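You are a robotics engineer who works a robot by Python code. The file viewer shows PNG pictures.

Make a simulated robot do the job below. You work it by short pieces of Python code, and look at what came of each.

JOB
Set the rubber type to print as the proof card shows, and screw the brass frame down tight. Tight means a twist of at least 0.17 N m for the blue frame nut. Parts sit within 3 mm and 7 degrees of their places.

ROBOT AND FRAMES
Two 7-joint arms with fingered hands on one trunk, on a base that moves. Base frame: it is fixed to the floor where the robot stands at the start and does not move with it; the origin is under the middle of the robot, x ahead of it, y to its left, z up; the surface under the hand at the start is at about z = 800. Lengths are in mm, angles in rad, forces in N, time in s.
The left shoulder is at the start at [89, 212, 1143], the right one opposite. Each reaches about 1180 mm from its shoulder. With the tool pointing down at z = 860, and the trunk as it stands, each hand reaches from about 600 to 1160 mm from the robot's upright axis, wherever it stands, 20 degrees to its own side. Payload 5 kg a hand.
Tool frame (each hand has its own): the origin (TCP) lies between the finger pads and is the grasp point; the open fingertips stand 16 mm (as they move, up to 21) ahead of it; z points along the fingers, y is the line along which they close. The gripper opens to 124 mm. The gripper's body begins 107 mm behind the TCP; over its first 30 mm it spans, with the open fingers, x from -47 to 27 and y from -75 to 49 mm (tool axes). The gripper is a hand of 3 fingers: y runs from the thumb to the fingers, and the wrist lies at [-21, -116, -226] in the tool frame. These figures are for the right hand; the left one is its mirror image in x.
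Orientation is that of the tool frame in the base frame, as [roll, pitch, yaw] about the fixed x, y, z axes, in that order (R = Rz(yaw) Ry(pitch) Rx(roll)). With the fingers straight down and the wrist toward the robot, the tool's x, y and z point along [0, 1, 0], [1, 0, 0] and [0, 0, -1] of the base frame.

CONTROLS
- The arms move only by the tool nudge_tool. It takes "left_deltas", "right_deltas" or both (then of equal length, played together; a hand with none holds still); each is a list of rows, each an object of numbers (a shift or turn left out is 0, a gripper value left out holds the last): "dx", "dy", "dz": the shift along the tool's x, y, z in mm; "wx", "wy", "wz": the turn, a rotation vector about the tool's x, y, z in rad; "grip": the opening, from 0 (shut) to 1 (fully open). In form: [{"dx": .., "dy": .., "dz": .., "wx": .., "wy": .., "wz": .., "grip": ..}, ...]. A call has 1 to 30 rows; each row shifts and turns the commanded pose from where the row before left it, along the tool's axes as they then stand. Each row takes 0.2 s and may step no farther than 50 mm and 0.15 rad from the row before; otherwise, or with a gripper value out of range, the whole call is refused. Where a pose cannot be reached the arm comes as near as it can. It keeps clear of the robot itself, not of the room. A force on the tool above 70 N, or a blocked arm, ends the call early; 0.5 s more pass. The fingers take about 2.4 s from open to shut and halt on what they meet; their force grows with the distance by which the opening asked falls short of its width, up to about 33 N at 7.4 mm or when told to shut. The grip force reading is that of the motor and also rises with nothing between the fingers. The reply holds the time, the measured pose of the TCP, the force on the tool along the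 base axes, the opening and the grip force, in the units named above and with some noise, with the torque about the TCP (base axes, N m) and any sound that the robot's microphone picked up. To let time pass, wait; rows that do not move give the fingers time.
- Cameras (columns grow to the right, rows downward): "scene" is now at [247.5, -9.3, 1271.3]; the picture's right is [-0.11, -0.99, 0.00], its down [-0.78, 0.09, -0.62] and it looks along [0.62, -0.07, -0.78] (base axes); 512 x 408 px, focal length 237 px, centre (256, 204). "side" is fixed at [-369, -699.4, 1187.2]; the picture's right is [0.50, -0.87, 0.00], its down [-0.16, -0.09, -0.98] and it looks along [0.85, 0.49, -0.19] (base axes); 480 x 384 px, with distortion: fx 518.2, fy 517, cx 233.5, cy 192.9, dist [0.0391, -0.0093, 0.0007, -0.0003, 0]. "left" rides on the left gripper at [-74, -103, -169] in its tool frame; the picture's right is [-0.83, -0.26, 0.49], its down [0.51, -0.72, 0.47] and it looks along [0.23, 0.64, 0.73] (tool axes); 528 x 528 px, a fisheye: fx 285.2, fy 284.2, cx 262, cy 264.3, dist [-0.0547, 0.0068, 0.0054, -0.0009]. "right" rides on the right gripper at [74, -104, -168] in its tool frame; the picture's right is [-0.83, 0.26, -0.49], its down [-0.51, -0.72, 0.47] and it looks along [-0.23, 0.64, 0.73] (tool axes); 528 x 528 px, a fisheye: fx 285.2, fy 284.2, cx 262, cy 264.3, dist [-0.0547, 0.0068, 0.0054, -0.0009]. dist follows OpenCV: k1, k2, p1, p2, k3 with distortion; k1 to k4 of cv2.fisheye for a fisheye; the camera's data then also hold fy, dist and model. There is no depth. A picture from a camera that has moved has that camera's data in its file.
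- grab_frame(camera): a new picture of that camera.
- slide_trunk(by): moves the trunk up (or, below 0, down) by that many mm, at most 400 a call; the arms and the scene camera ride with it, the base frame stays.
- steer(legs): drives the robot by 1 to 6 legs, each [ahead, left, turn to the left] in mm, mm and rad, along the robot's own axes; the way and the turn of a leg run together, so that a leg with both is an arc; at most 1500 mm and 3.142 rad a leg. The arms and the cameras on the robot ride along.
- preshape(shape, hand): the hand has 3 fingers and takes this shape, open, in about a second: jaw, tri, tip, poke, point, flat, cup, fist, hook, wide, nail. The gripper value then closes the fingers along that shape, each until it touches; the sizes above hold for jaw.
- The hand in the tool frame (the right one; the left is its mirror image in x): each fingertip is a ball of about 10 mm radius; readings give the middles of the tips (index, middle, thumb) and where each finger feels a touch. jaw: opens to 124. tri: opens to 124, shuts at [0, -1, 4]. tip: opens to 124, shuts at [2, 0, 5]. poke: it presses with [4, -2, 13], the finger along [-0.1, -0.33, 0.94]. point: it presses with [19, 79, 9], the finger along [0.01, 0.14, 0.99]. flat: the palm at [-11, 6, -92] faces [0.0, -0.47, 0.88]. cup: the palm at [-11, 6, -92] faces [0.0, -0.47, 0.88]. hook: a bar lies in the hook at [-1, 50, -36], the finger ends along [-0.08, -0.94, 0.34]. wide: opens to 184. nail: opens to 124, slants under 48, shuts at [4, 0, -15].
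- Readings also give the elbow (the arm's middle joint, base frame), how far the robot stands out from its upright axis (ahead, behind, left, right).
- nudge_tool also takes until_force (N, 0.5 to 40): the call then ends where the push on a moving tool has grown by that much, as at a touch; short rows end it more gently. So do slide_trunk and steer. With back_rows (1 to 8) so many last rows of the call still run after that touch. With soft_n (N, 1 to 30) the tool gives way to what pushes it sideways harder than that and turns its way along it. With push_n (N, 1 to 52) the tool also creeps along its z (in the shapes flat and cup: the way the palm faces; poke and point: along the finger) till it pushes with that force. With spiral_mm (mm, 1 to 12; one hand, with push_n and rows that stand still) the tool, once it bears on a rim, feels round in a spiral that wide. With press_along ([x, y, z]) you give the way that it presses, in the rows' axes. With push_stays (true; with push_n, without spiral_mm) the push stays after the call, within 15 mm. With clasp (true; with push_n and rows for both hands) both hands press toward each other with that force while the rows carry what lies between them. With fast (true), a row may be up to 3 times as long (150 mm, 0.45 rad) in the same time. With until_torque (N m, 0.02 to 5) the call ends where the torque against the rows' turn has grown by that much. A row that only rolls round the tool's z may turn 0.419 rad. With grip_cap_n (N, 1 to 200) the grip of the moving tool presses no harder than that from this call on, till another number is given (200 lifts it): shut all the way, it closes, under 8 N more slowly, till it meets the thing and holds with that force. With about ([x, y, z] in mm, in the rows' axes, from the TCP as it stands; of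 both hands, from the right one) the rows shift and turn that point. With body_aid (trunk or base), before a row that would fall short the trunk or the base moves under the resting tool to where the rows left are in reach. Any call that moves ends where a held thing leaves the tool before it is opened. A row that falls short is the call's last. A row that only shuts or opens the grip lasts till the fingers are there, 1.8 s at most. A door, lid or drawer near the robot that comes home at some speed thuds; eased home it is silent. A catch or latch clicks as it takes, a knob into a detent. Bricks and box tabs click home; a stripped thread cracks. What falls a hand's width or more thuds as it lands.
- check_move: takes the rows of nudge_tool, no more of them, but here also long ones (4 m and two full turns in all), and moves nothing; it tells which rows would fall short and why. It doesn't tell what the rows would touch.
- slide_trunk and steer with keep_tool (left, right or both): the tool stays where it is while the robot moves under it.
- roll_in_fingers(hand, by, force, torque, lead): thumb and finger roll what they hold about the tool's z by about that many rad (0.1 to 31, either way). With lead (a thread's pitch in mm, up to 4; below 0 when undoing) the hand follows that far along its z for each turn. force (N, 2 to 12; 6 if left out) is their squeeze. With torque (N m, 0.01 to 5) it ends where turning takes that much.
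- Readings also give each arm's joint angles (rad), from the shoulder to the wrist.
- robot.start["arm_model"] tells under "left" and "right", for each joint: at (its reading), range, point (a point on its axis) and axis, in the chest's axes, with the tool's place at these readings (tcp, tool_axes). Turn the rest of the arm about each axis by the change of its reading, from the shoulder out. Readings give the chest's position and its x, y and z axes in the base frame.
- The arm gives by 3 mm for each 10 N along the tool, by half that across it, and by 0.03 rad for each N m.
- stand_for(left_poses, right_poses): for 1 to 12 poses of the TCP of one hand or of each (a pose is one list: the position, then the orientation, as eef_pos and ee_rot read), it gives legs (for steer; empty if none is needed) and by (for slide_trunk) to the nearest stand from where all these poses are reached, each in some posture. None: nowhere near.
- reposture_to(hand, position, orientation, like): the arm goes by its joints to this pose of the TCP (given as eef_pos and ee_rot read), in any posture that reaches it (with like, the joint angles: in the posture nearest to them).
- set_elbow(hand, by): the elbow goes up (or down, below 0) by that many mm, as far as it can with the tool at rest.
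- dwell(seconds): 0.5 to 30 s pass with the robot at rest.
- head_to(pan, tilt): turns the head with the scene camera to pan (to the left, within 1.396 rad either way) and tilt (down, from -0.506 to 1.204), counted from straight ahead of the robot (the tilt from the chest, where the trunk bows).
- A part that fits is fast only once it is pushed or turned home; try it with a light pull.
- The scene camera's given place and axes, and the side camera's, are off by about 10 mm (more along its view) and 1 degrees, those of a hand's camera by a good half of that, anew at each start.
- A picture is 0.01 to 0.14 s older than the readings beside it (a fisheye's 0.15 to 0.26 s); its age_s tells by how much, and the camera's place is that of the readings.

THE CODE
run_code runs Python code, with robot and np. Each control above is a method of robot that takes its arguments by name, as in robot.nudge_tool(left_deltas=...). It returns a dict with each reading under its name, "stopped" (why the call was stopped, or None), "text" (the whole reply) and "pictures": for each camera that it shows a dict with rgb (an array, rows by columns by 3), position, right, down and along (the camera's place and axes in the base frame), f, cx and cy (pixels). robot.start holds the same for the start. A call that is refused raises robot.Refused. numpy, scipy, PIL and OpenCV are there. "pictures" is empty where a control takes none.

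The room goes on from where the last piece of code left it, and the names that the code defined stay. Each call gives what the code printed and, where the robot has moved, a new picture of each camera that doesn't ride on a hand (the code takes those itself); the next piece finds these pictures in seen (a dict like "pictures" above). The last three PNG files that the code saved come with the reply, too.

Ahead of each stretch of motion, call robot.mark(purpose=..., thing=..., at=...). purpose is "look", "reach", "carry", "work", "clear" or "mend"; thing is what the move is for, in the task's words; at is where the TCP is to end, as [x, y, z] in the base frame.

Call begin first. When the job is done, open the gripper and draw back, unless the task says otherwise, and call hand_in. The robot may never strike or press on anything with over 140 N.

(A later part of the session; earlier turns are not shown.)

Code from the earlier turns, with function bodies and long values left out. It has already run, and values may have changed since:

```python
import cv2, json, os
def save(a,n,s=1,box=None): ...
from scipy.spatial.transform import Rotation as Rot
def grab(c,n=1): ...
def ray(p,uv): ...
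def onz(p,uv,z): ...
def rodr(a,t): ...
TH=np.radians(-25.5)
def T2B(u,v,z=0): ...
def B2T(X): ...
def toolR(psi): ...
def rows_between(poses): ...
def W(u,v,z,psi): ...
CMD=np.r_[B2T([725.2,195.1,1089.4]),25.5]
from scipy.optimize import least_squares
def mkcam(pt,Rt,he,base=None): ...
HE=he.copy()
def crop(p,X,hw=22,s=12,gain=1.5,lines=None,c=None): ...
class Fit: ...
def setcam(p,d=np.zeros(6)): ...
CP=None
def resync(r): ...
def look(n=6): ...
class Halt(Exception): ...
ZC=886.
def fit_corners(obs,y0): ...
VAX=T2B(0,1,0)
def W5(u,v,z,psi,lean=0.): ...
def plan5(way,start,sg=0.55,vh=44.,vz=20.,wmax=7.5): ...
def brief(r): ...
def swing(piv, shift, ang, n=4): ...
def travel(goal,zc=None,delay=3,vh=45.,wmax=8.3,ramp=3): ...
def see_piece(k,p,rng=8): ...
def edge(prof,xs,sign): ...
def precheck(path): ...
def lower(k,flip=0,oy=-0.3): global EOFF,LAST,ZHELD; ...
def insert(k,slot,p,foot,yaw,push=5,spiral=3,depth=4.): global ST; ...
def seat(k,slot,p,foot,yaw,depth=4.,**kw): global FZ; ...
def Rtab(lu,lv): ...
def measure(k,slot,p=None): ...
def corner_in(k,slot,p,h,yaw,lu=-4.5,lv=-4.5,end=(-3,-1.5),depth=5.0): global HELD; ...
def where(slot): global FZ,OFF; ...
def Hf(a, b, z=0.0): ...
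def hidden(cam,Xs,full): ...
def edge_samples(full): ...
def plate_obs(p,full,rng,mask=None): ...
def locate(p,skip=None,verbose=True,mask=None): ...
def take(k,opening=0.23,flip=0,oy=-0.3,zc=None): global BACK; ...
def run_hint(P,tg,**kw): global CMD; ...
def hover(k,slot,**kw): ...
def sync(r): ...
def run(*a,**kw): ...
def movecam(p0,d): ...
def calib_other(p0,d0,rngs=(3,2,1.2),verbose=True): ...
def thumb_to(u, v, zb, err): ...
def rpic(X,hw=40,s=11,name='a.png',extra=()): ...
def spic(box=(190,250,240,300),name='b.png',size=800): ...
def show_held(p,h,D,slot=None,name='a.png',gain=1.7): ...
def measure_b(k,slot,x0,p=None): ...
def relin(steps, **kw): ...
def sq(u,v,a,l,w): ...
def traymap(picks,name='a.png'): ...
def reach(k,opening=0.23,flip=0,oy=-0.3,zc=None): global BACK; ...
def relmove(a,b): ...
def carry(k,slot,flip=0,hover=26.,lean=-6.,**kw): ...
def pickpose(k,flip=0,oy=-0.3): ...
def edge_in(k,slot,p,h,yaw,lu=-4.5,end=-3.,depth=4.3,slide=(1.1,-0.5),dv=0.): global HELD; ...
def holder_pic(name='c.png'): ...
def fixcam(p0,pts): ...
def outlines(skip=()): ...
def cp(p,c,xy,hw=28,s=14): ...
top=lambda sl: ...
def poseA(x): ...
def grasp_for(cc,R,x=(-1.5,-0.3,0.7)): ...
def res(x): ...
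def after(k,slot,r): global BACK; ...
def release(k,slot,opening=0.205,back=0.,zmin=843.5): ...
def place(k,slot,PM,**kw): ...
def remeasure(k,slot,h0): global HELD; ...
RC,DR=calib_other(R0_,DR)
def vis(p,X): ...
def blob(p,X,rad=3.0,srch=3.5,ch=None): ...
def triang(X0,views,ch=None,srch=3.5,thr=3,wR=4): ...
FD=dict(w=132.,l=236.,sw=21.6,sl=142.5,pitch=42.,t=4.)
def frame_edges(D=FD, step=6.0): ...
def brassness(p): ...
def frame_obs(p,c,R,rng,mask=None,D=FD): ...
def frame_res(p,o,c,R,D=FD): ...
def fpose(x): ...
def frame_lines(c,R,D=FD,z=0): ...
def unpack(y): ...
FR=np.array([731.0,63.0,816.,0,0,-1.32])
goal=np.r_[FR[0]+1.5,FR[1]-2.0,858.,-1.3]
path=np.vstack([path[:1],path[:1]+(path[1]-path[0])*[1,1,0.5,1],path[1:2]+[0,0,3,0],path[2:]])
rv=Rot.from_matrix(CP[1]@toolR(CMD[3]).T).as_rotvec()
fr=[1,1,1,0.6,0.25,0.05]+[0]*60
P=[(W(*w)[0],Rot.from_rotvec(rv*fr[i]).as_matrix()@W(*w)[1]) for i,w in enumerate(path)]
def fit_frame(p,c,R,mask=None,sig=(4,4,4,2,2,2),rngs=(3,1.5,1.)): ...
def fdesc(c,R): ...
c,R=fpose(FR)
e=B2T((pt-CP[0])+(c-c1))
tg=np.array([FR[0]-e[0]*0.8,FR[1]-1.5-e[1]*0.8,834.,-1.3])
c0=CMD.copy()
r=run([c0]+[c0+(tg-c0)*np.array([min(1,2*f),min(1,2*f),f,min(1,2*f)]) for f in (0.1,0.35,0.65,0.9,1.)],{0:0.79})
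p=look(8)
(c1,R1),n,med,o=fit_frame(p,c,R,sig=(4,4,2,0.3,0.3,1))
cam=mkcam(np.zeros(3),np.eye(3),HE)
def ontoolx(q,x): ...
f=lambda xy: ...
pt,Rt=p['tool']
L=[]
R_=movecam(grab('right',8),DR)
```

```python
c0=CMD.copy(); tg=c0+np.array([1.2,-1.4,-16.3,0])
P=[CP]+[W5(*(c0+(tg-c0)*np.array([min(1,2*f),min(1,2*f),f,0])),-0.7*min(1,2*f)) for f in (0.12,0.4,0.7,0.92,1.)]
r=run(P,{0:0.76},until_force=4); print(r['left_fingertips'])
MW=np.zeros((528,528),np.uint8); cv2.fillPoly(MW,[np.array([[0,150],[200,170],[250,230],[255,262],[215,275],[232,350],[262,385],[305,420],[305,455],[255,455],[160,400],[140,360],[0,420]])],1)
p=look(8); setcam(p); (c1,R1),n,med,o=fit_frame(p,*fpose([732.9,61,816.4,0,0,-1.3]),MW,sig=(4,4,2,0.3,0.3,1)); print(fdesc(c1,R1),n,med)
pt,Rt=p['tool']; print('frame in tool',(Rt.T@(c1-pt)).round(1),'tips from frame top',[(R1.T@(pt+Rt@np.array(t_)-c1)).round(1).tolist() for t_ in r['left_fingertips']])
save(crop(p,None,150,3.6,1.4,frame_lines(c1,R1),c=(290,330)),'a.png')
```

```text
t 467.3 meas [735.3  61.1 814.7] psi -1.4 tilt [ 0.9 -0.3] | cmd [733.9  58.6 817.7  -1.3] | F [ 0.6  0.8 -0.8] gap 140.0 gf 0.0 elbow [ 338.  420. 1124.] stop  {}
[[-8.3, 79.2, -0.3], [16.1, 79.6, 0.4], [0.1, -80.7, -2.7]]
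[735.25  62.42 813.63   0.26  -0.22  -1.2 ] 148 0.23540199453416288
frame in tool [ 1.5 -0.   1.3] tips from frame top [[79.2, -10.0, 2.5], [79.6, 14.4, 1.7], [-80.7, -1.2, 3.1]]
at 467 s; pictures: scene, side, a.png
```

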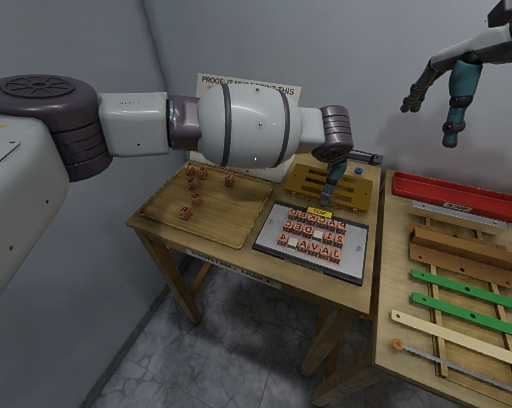

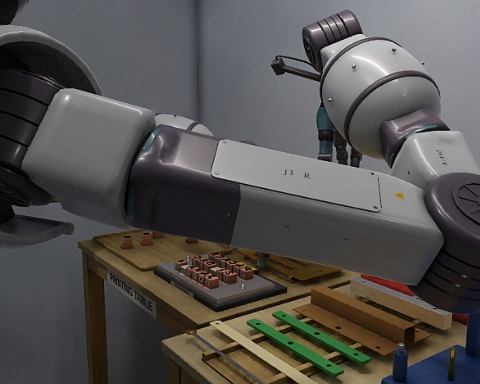

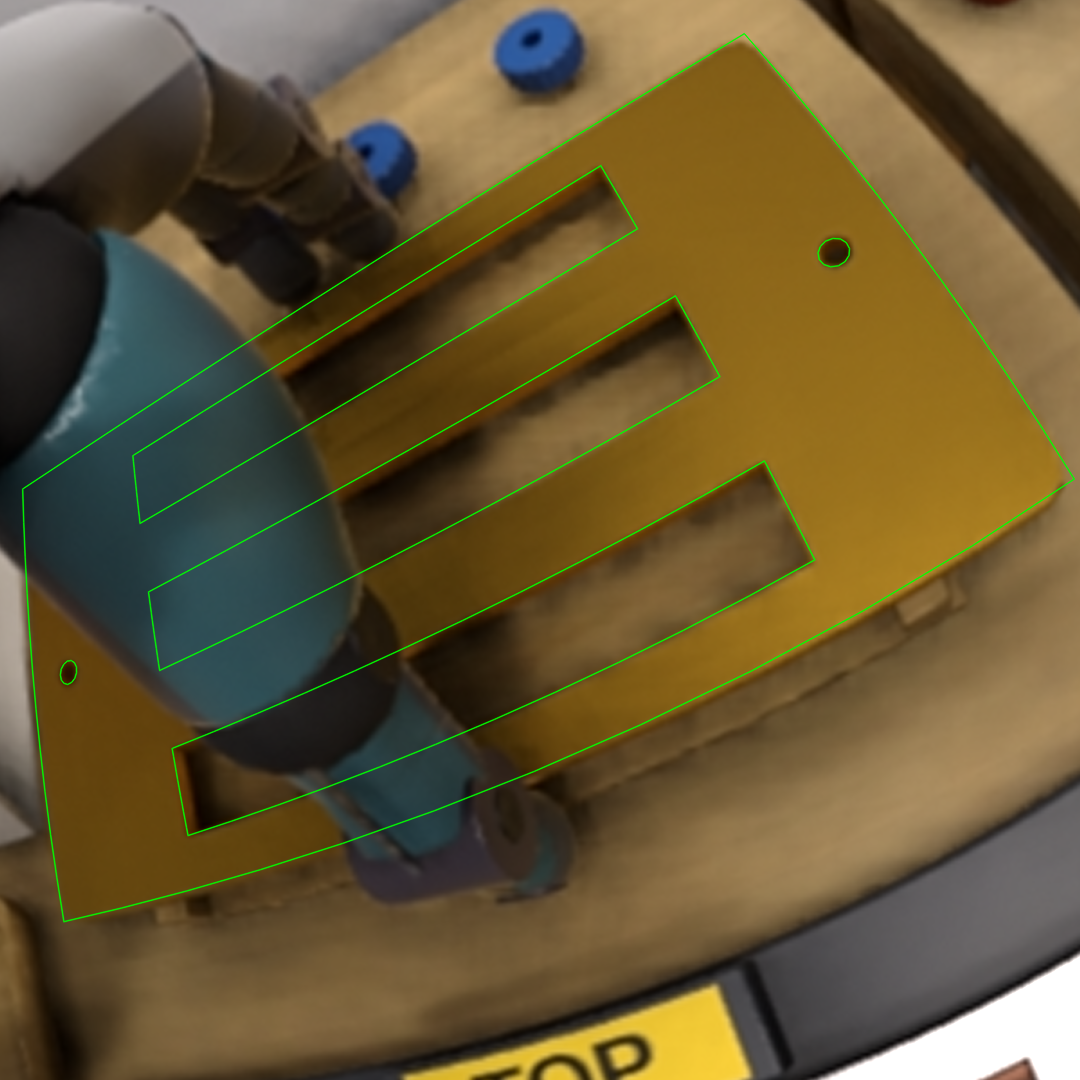

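```python
r=run([CP,(CP[0]+T2B(0,0,-1.6),CP[1])],tail=[dict(grip=0.)],grip_cap_n=30); print(r['left_fingertips'])
p=look(8); setcam(p); (c1,R1),n,med,o=fit_frame(p,c1,R1,MW,sig=(4,4,3,1,1,1)); print(fdesc(c1,R1),n,med)
pt,Rt=p['tool']; print('frame in tool',(Rt.T@(c1-pt)).round(1),'tips from frame top',[(R1.T@(pt+Rt@np.array(t_)-c1)).round(1).tolist() for t_ in r['left_fingertips']])
print(p['r']['left_contact_force'],p['r']['left_finger_force'],p['r'].get('left_touch'))
save(crop(p,None,150,3.6,1.4,frame_lines(c1,R1),c=(290,330)),'a.png'); spic((235,225,315,285),'c.png',1000)
```

```text
t 468.8 meas [734.5  60.3 816.6] psi -1.4 tilt [ 0.5 -0.2] | cmd [735.1  60.7 813.6  -1.3] | F [-2.4  0.3  6. ] gap 125.6 gf 29.9 elbow [ 340.  423. 1128.] stop  {'left_touch': [[-9.0, 64.6, 0.4], [16.3, 65.1, 3.0], [-0.1, -67.7, -1.0]]}
[[-8.7, 72.0, 2.6], [16.2, 72.3, 4.7], [-1.1, -74.8, 1.2]]
[734.7   62.26 813.12   0.09   0.02  -1.34] 146 0.23982235878046154
frame in tool [ 1.8 -0.2  1.9] tips from frame top [[72.2, -10.5, 0.2], [72.5, 14.4, -2.0], [-74.6, -2.8, -0.1]]
Traceback (most recent call last):
  File "code161", line 4, in <module>
    print(p['r']['left_contact_force'],p['r']['left_finger_force'],p['r'].get('left_touch'))
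          ~~~~~~^^^^^^^^^^^^^^^^^^^^^^
KeyError: 'left_contact_force'
at 469 s; pictures: scene, side
```

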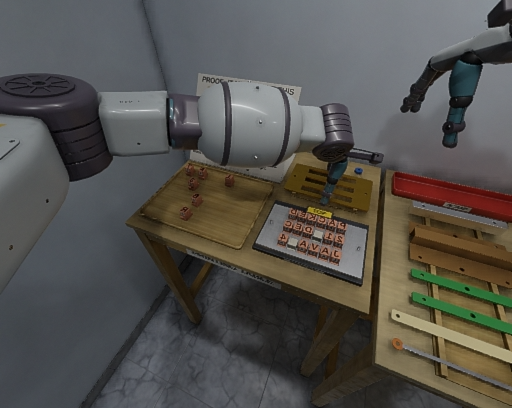

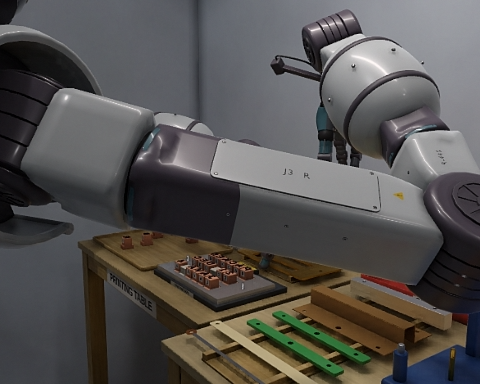

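```python
robot.mark(purpose='carry',thing='brass frame',at=list(T2B(526,64,832)))
HF0=(Rt.T@(c1-pt),Rt.T@R1)
r=run([CP]+[(CP[0]+T2B(0,0,z),CP[1]) for z in (2,5.5,10,14,16)]); print(r['left_fingertips'],r['left_torque'])
def held_frame(p,H,mask=None,sig=(3,3,3,2,2,2),**kw):
    pt,Rt=p['tool']; (c1,R1),n,med,o=fit_frame(p,pt+Rt@H[0],Rt@H[1],MW if mask is None else mask,sig=sig,**kw)
    H=(Rt.T@(c1-pt),Rt.T@R1); print('frame',fdesc(c1,R1),n,round(med,2),'| in tool',H[0].round(2),np.degrees(Rot.from_matrix(H[1]@HF0[1].T).as_rotvec()).round(2)); return H,c1,R1
p=look(8); setcam(p); HF,c1,R1=held_frame(p,HF0)
save(crop(p,None,150,3.6,1.4,frame_lines(c1,R1),c=(290,330)),'a.png'); spic((225,225,315,285),'c.png',1000)
p=look(8); setcam(p); HF,c1,R1=held_frame(p,HF)
```

```text
t 470.3 meas [733.3  59.6 831.9] psi -1.4 tilt [ 0.8 -0.2] | cmd [735.1  60.7 829.6  -1.3] | F [ 2.  -1.   0.3] gap 44.7 gf 30.2 elbow [ 341.  421. 1140.] stop  {'left_touch': [[-7.6, 34.9, 16.5], [20.4, 34.9, 15.1], [5.9, -26.7, 15.4]]}
[[-7.6, 32.8, 5.5], [16.2, 38.4, 3.7], [-0.7, -25.2, 2.4]] [0.04, -0.11, -0.01]
frame [733.22  62.94 818.54   1.75  -4.23  -0.99] 64 0.21 | in tool [ 2.79 -1.2  12.17] [-4.12  1.67 -0.43]
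frame [733.95  62.63 812.62   0.3   -0.54  -1.16] 139 0.25 | in tool [ 2.51 -0.55 18.09] [-0.43  0.2  -0.23]
at 470 s; pictures: scene, side, a.png, c.png
```

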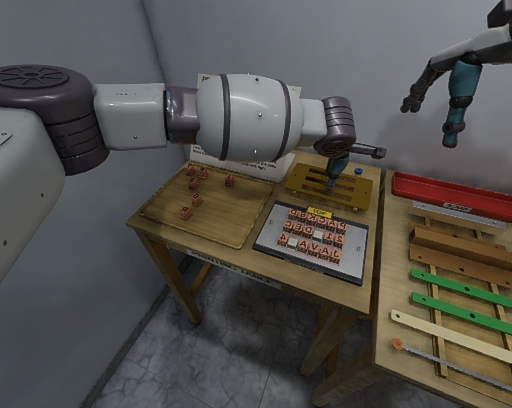

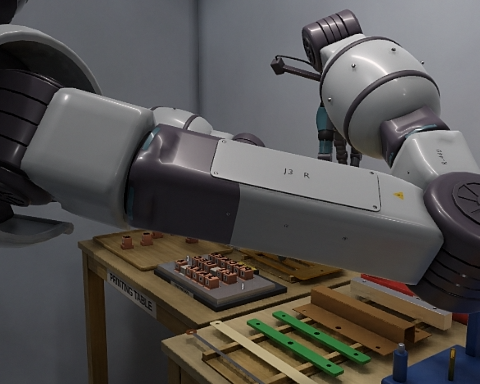

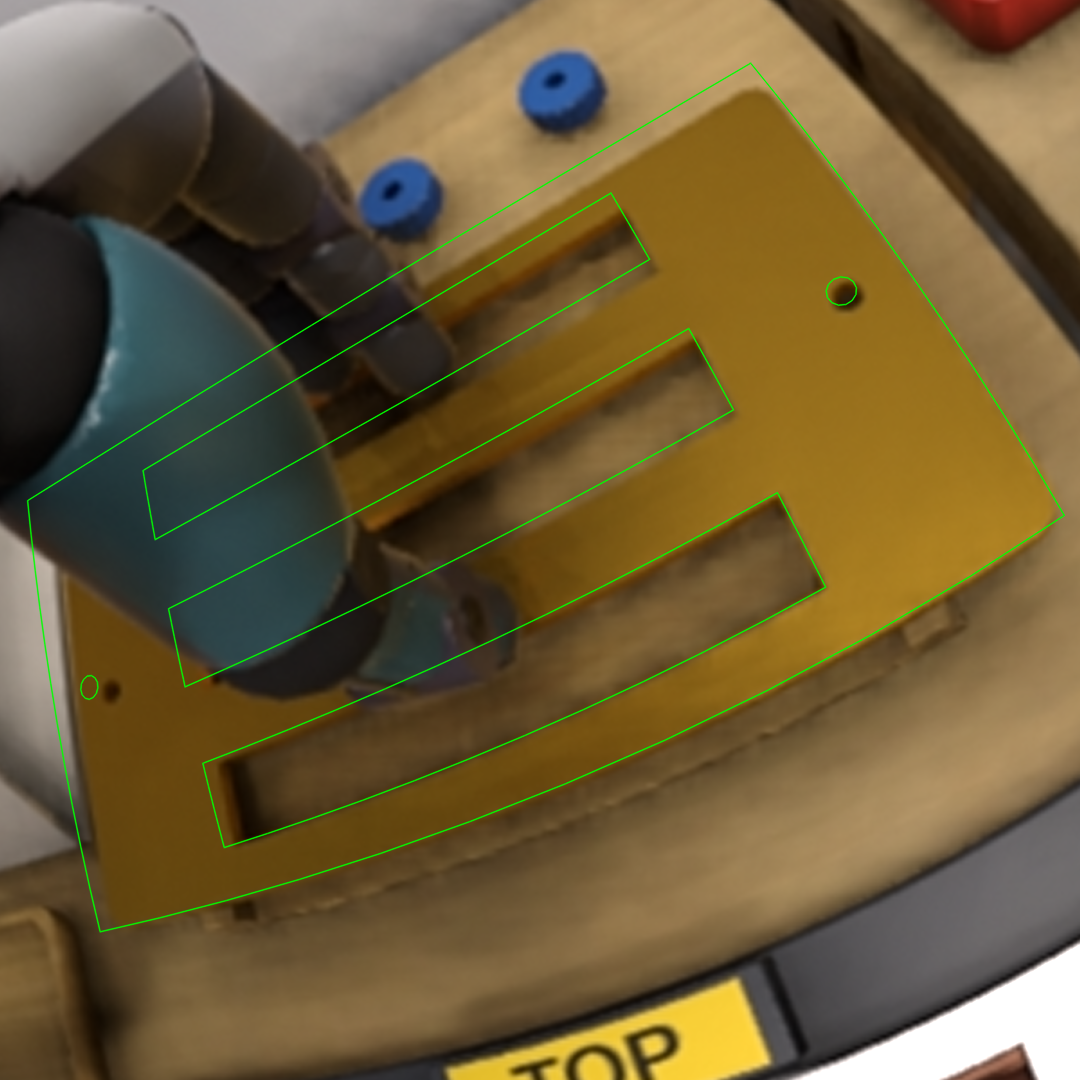

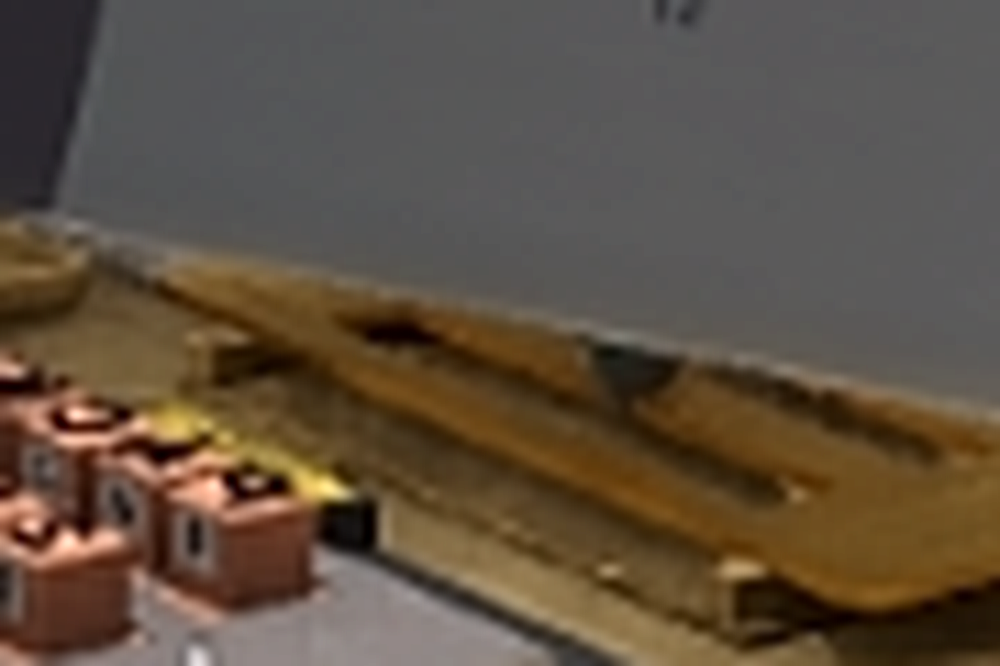

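```python
robot.mark(purpose='mend',thing='brass frame',at=list(T2B(FR[0],FR[1]-1.5,812)))
r=run([CP,(CP[0]+T2B(0,0,3),CP[1])],{0:0.77},tail=[dict(grip=0.77)]); print(r['left_fingertips'])
p=look(8); setcam(p); (c1,R1),n,med,o=fit_frame(p,*fpose([733.9,62.5,813,0,0,-1.3]),MW,sig=(4,4,4,0.5,0.5,1),rngs=(4,2,1.2,1)); print(fdesc(c1,R1),n,med)
pt,Rt=p['tool']; print('frame in tool',(Rt.T@(c1-pt)).round(1),'tips from frame top',[(R1.T@(pt+Rt@np.array(t_)-c1)).round(1).tolist() for t_ in r['left_fingertips']])
save(crop(p,None,150,3.6,1.4,frame_lines(c1,R1),c=(290,330)),'a.png')
R_=movecam(grab('right',8),DR); (c2,R2),n,med,o=fit_frame(R_,*fpose(FR),None,sig=(3,3,0.3,0.1,0.1,1)); print('right cam',fdesc(c2,R2),n,med)
(c2,R2),n,med,o=fit_frame(RC,*fpose(FR),None,sig=(3,3,0.3,0.1,0.1,1)); print('right cam before',fdesc(c2,R2),n,med)
```

```text
t 471.3 meas [733.   58.9 832.8] psi -1.4 tilt [ 0.8 -0.2] | cmd [735.1  60.7 832.6  -1.4] | F [0.1 0.  0.9] gap 143.7 gf 0.0 elbow [ 340.  422. 1137.] stop  {}
[[-7.9, 79.3, -1.5], [16.2, 80.4, -0.2], [-0.7, -83.4, -4.2]]
[739.71  59.98 814.76   0.19   0.24  -4.35] 56 0.10430876454147087
frame in tool [ 0.3  5.4 18. ] tips from frame top [[73.9, -4.3, 20.8], [73.8, 19.8, 19.4], [-89.0, -5.5, 20.6]]
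right cam [726.62  63.4  816.03  -0.01   0.    -3.84] 32 0.14441660252776123
right cam before [732.22  64.07 816.71   0.04  -0.2   -1.26] 256 0.4411942652571748
at 471 s; pictures: scene, side, a.png
```

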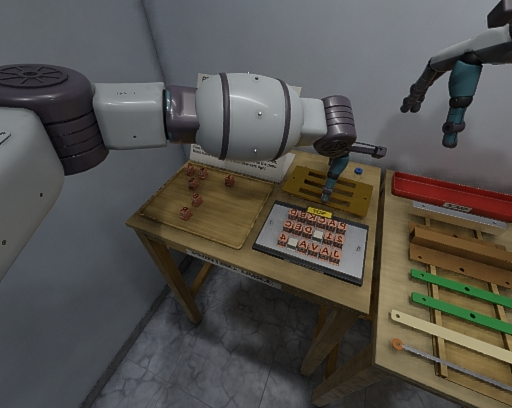

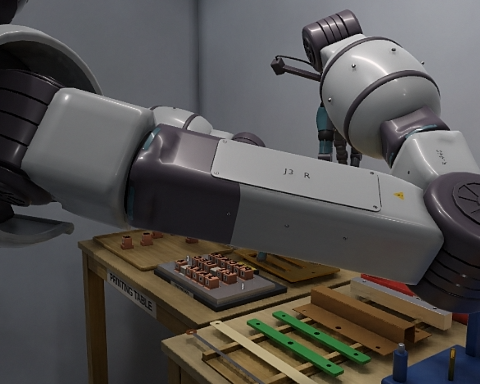

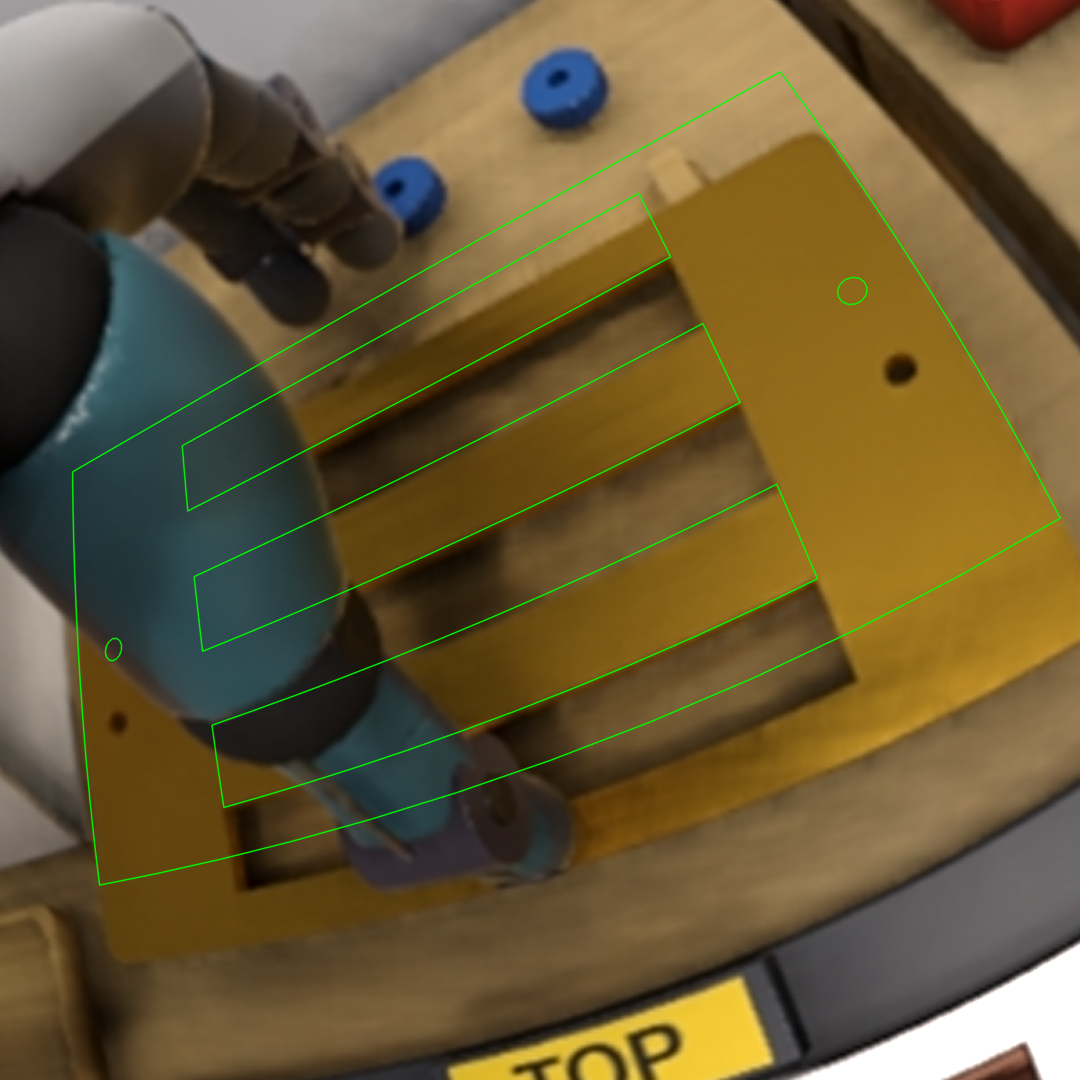

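```python
f=lambda xy:np.array([290,330])-150+np.array(xy)/3.6
hR=B2T(onz(p,f((900,370)),814.)); hL=B2T(onz(p,f((119,722)),814.)); print(hR,hL,np.linalg.norm(hR-hL))
x0=np.r_[(hR+hL)/2,0,0,-np.degrees(np.arctan2(hL[0]-hR[0],hL[1]-hR[1]))]
(c1,R1),n,med,o=fit_frame(p,*fpose(x0),MW,sig=(4,4,4,0.5,0.5,1),rngs=(3,2,1.2,1)); print(fdesc(c1,R1),n,med)
pt,Rt=p['tool']; print('frame in tool',(Rt.T@(c1-pt)).round(1),'tips from frame top',[(R1.T@(pt+Rt@np.array(t_)-c1)).round(1).tolist() for t_ in r['left_fingertips']])
save(crop(p,None,160,3.4,1.4,frame_lines(c1,R1),c=(300,340)),'a.png')
x1=fdesc(c1,R1); (c2,R2),n,med,o=fit_frame(R_,*fpose(np.r_[x1[0]-1.5,x1[1]+1.5,816,0,0,x1[5]]),None,sig=(3,3,0.5,0.2,0.2,1)); print('right cam',fdesc(c2,R2),n,med)
save(crop(R_,T2B(731,63,830),110,4.5,1.5,frame_lines(c2,R2)),'b.png'); spic((225,225,315,285),'c.png',1000)
```

```text
[710.22028423 -42.09847731 814.        ] [726.52376327 166.00683403 814.        ] 208.74296164846996
[717.79  61.86 815.57  -0.06  -0.21  -4.41] 162 0.20154405087008045
frame in tool [  1.7 -16.6  16.9] tips from frame top [[96.0, -4.5, 19.4], [95.9, 19.6, 18.0], [-66.8, -5.9, 20.4]]
right cam [717.73  63.9  816.96  -0.1   -0.38  -4.36] 130 0.4253790032148049
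at 471 s; pictures: a.png, b.png, c.png
```

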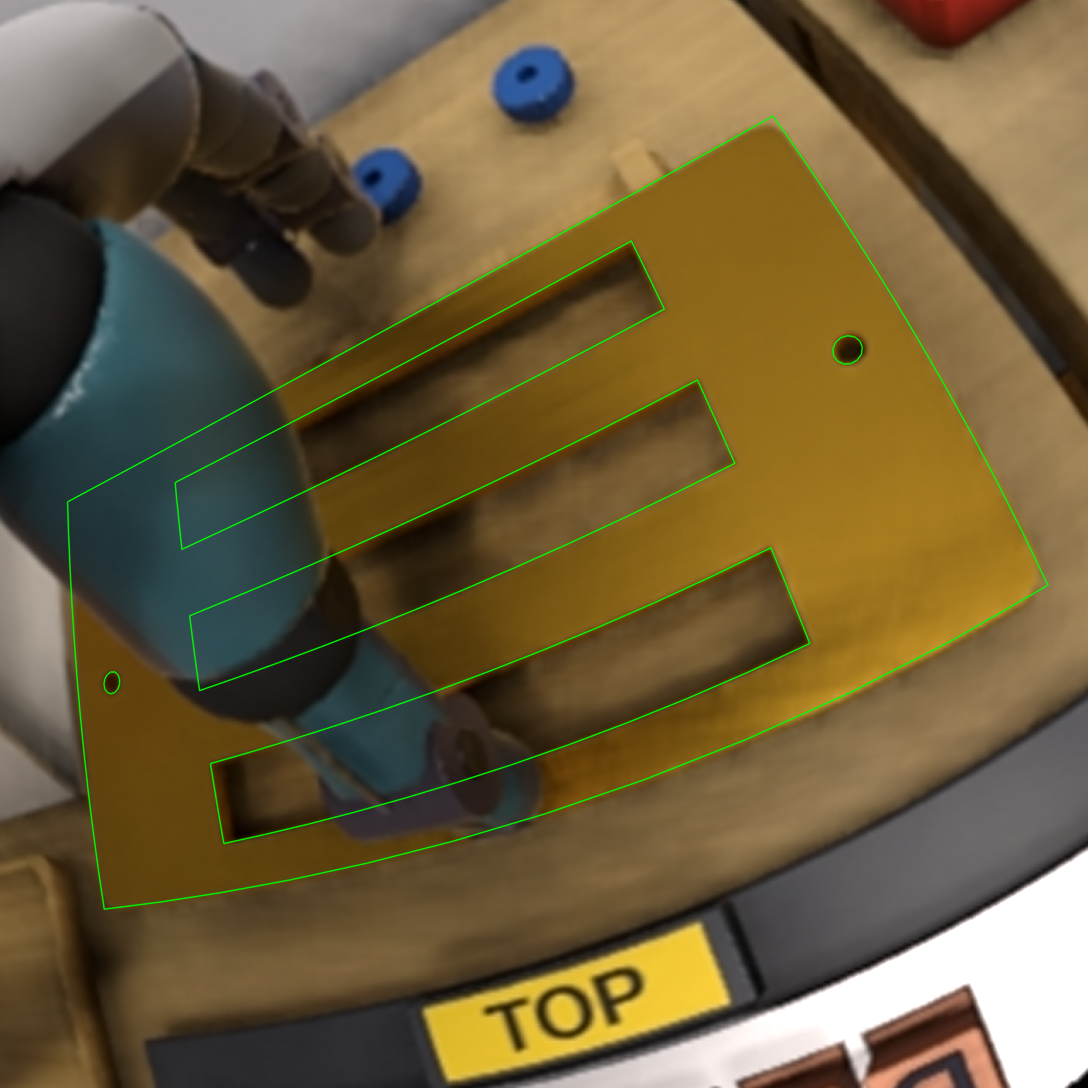

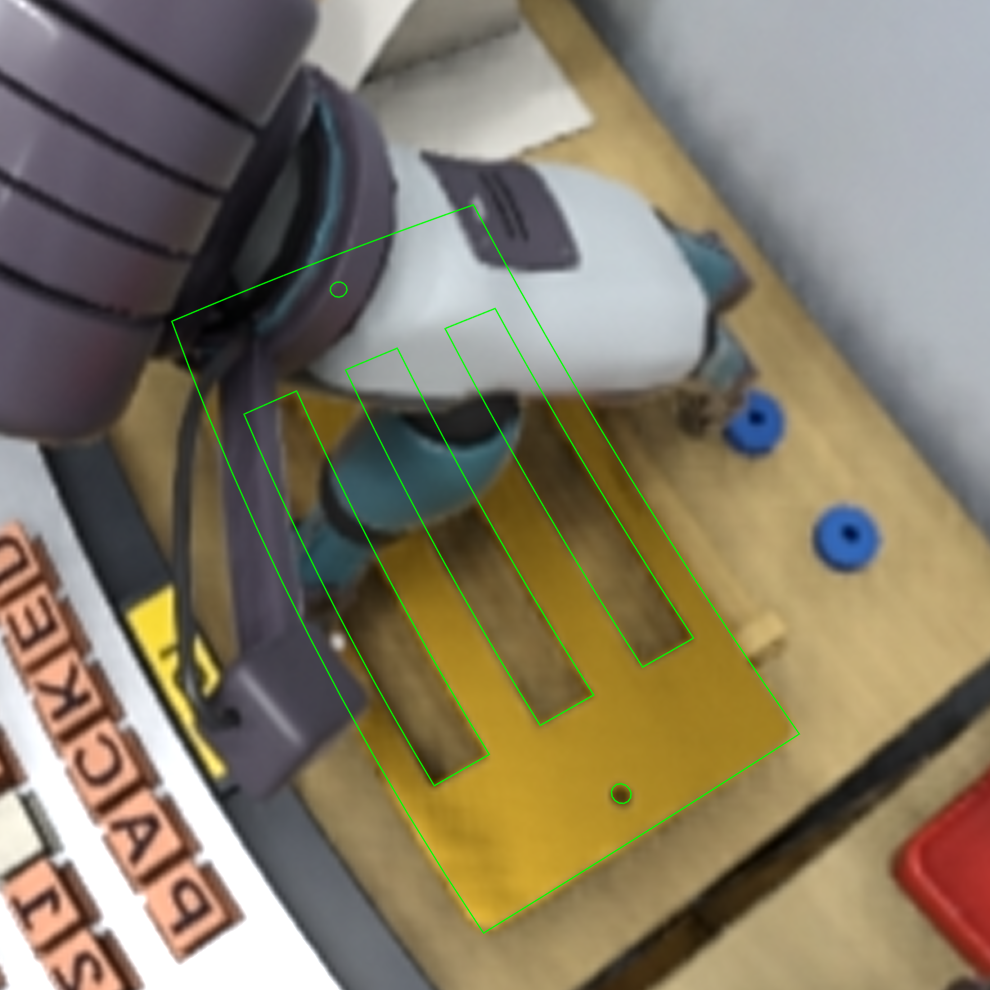

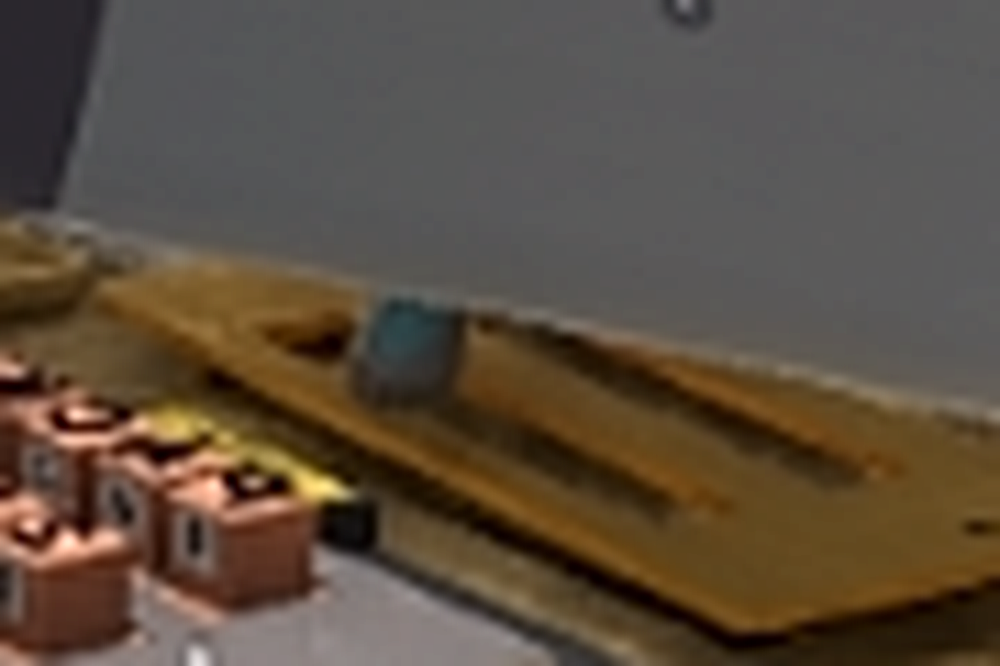

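```python
robot.mark(purpose='reach',thing='brass frame',at=list(T2B(717,61,811)))
want=np.array([1.8,-1.2,0]); Rg=rodr(VAX,np.radians(-1.5))@toolR(-4.4)
errp=pt-CP[0]; tg=c1-Rg@want-errp; P0,R0=CP; rv=Rot.from_matrix(Rg@R0.T).as_rotvec(); d=tg-P0; print(B2T(d))
P=[CP]+[(P0+np.r_[d[:2]*s,z],Rot.from_rotvec(rv*s).as_matrix()@R0) for s,z in ((0.2,0),(0.65,-0.5),(0.95,-2.5),(1,-7),(1,-12),(1,-16),(1,-19),(1,-21.5),(1,-24),(1,-26))]
r=run(P,until_force=3); print(r['left_fingertips'])
def frame_now(c1,R1,r):
    p=look(8); setcam(p); (c1,R1),n,med,o=fit_frame(p,c1,R1,MW,sig=(4,4,4,1,1,1),rngs=(4,2,1.2,1)); print(fdesc(c1,R1),n,round(med,2))
    pt,Rt=p['tool']; print('frame in tool',(Rt.T@(c1-pt)).round(1),np.degrees(Rot.from_matrix(Rt.T@R1@HF0[1].T).as_rotvec()).round(2),'tips from frame top',[(R1.T@(pt+Rt@np.array(t_)-c1)).round(1).tolist() for t_ in r['left_fingertips']])
    save(crop(p,None,160,3.4,1.5,frame_lines(c1,R1),c=(290,330)),'a.png'); return p,c1,R1
p,c1,R1=frame_now(c1,R1,r); spic((225,235,295,285),'c.png',1000)
```

```text
[-15.22807277   0.14989303 -17.07872996]
t 474.1 meas [718.6  60.4 810.6] psi -4.5 tilt [ 1.8 -0. ] | cmd [719.9  60.9 810.6  -4.4] | F [-0.1  0.4  2.4] gap 142.6 gf 0.1 elbow [ 332.  432. 1126.] stop stopped in row 10 (left hand): the force on the tool changed by as much as  {'left_touch': [None, [16.5, 80.0, 9.8], None]}
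[[-7.7, 80.1, -1.6], [16.1, 81.0, -0.2], [0.7, -82.2, -3.4]]
[718.8   61.93 816.48   0.21  -0.26  -4.37] 145 0.23
frame in tool [ 1.3 -0.4 -5.9] [ 0.77 -0.17 -0.07] tips from frame top [[80.5, -9.1, -2.2], [81.5, 14.7, -3.7], [-81.7, -0.5, -4.6]]
at 474 s; pictures: scene, side, a.png, c.png
```

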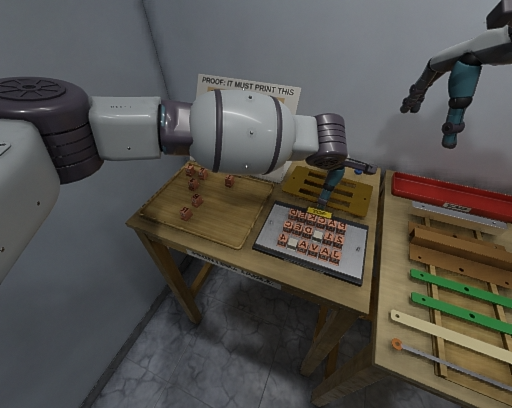

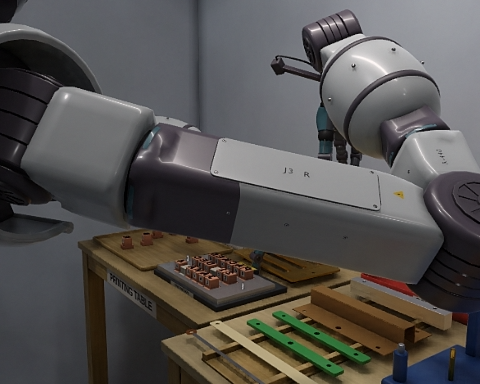

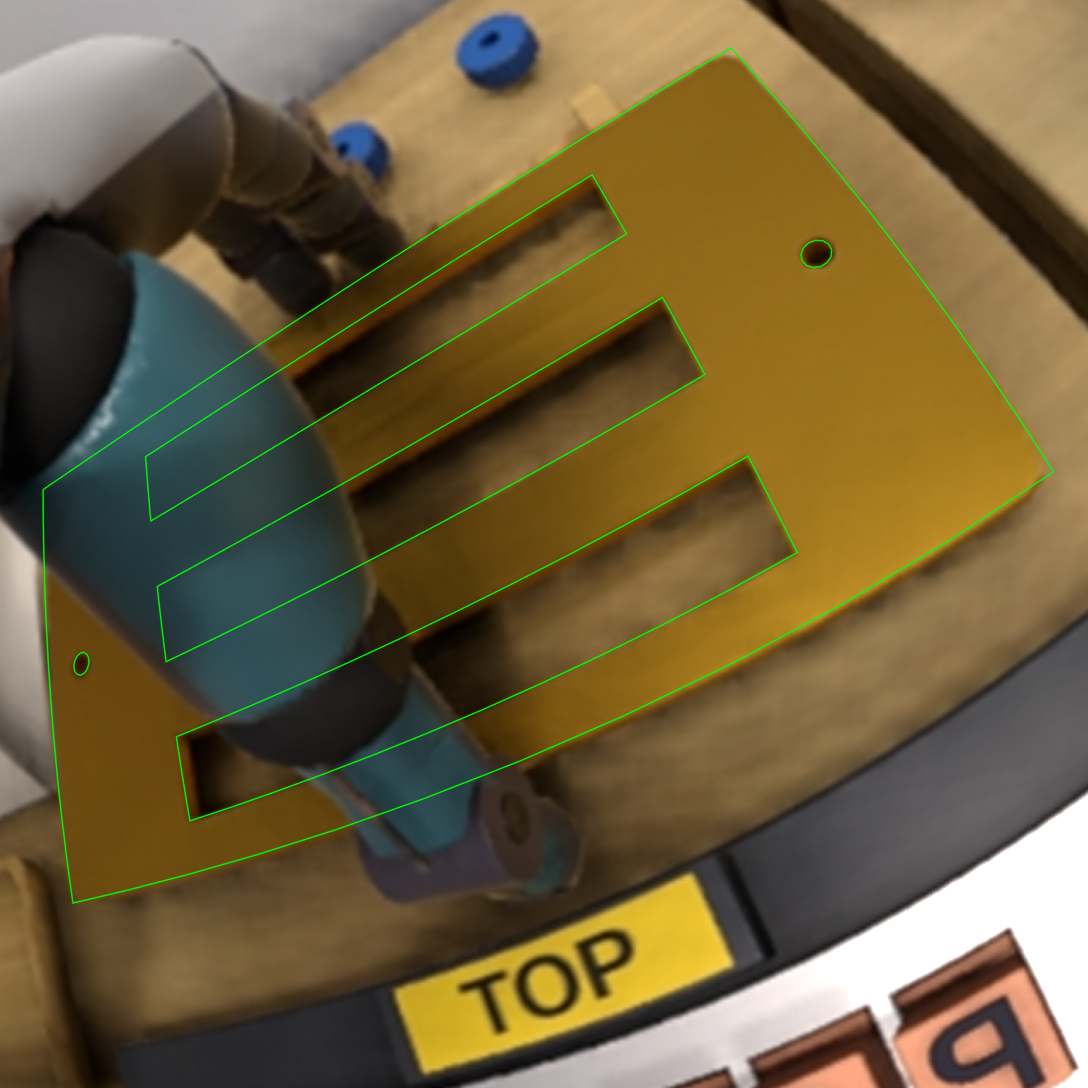

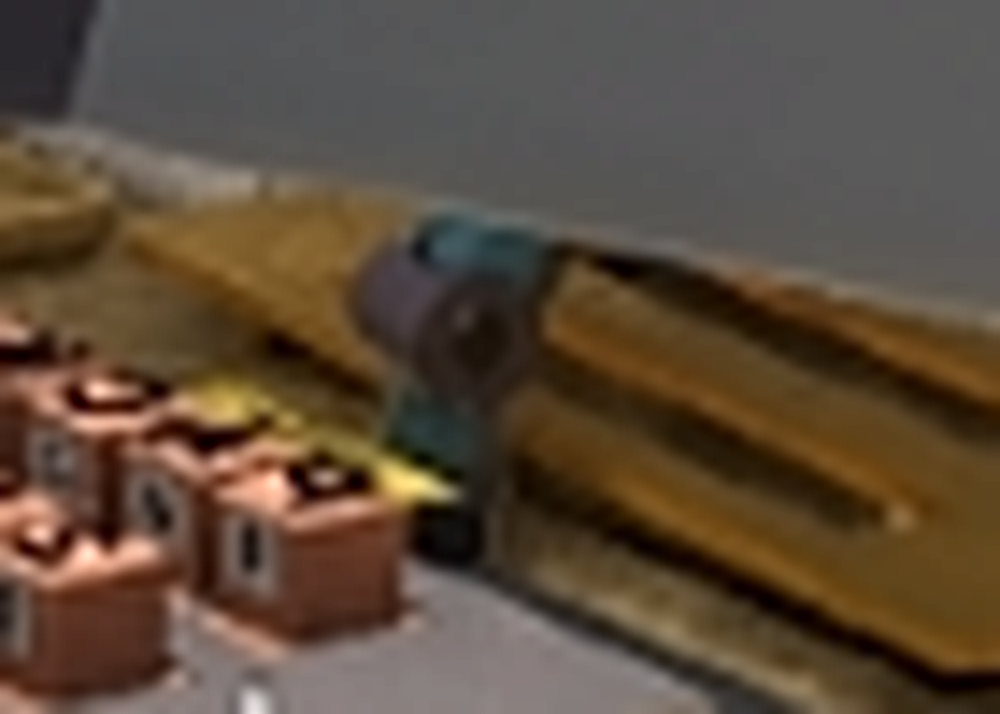

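```python
r=robot.nudge_tool(left_deltas=[dict(grip=0.635),{},{}],push_n=4,grip_cap_n=22); ST=r; GRIP=0.635; resync(r)
print(brief(r),r.get('left_touch'),r['left_fingertips'],r['stopped'])
p,c1,R1=frame_now(c1,R1,r); spic((225,235,295,285),'c.png',1000)
```

```text
t 475.6 meas [719.   60.7 813.2] psi -4.5 tilt [1.7 0.2] | cmd [719.   60.7 813.2  -4.5] | F [0.7 0.3 3.9] gap 134.7 gf 22.6 elbow [ 333.  432. 1126.] stop  [[-8.4, 65.4, -2.5], [14.0, 73.1, 7.7], [-1.1, -69.2, -1.6]] [[-9.0, 74.0, 1.9], [15.6, 74.5, 1.9], [0.3, -74.4, 0.0]] None
[720.48  61.92 816.57   0.39  -0.06  -5.05] 146 0.19
frame in tool [ 1.3  1.5 -3.3] [ 0.96 -0.23  0.6 ] tips from frame top [[72.7, -9.6, -3.1], [73.0, 15.0, -3.1], [-75.8, -1.8, -5.5]]
at 476 s; pictures: scene, side, a.png, c.png
```

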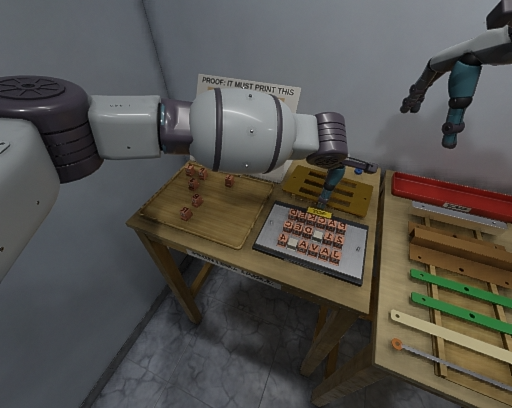

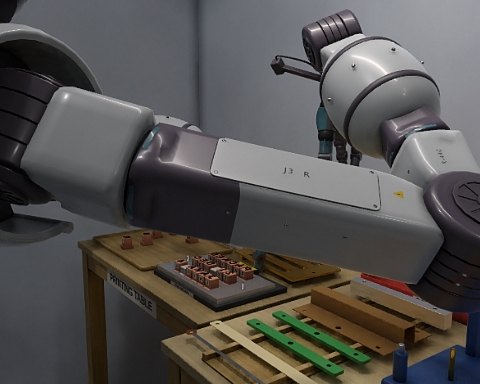

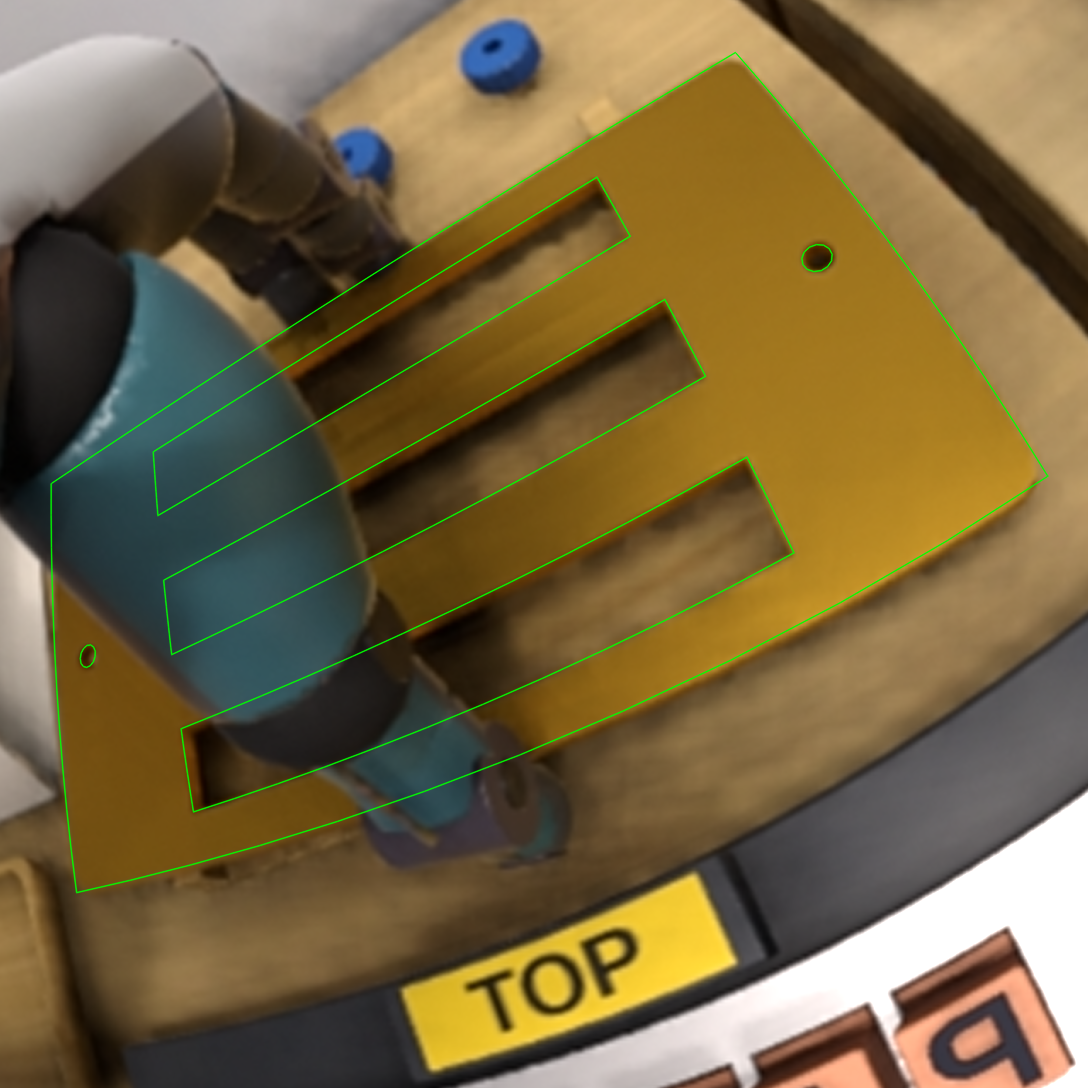

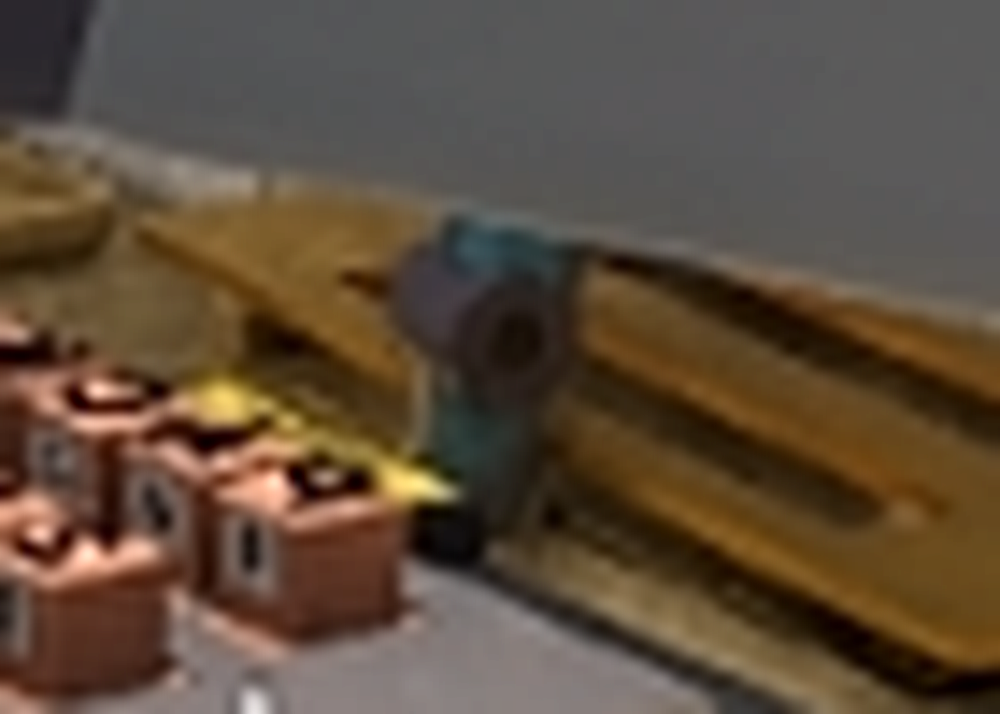

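```python
robot.mark(purpose='carry',thing='brass frame',at=list(T2B(526,64,832)))
r=run([CP]+[(CP[0]+T2B(0,0,z),CP[1]) for z in (1.5,3.5,6,8.5)],tail=[{},{},{}]); print(r['left_fingertips'],r['left_torque'],r['left_contact_force'])
p,c1,R1=frame_now(c1,R1,r); spic((225,235,315,290),'c.png',1000)
```

```text
t 477.3 meas [720.4  60.3 816.9] psi -4.4 tilt [1.5 0.1] | cmd [719.   60.7 821.7  -4.5] | F [ 0.2 -0.1 -7.8] gap 132.6 gf 21.8 elbow [ 334.  432. 1127.] stop  {'left_mean force': [-0.15, 0.06, -7.09], 'left_touch': [[-9.1, 67.1, -0.8], [14.9, 65.7, 2.3], [-1.0, -66.1, -5.3]]}
[[-8.2, 74.4, 2.6], [15.1, 73.4, 1.4], [-1.4, -73.9, 1.1]] [-0.02, 0.0, -0.03] [0.1, -0.2, -7.8]
[721.49  61.32 821.77   1.07   0.82  -4.63] 146 0.18
frame in tool [ 0.9  1.8 -2.4] [1.76 0.55 0.24] tips from frame top [[72.8, -8.9, -1.8], [71.7, 14.4, -1.0], [-75.5, -2.7, -6.7]]
at 477 s; pictures: scene, side, a.png, c.png
```

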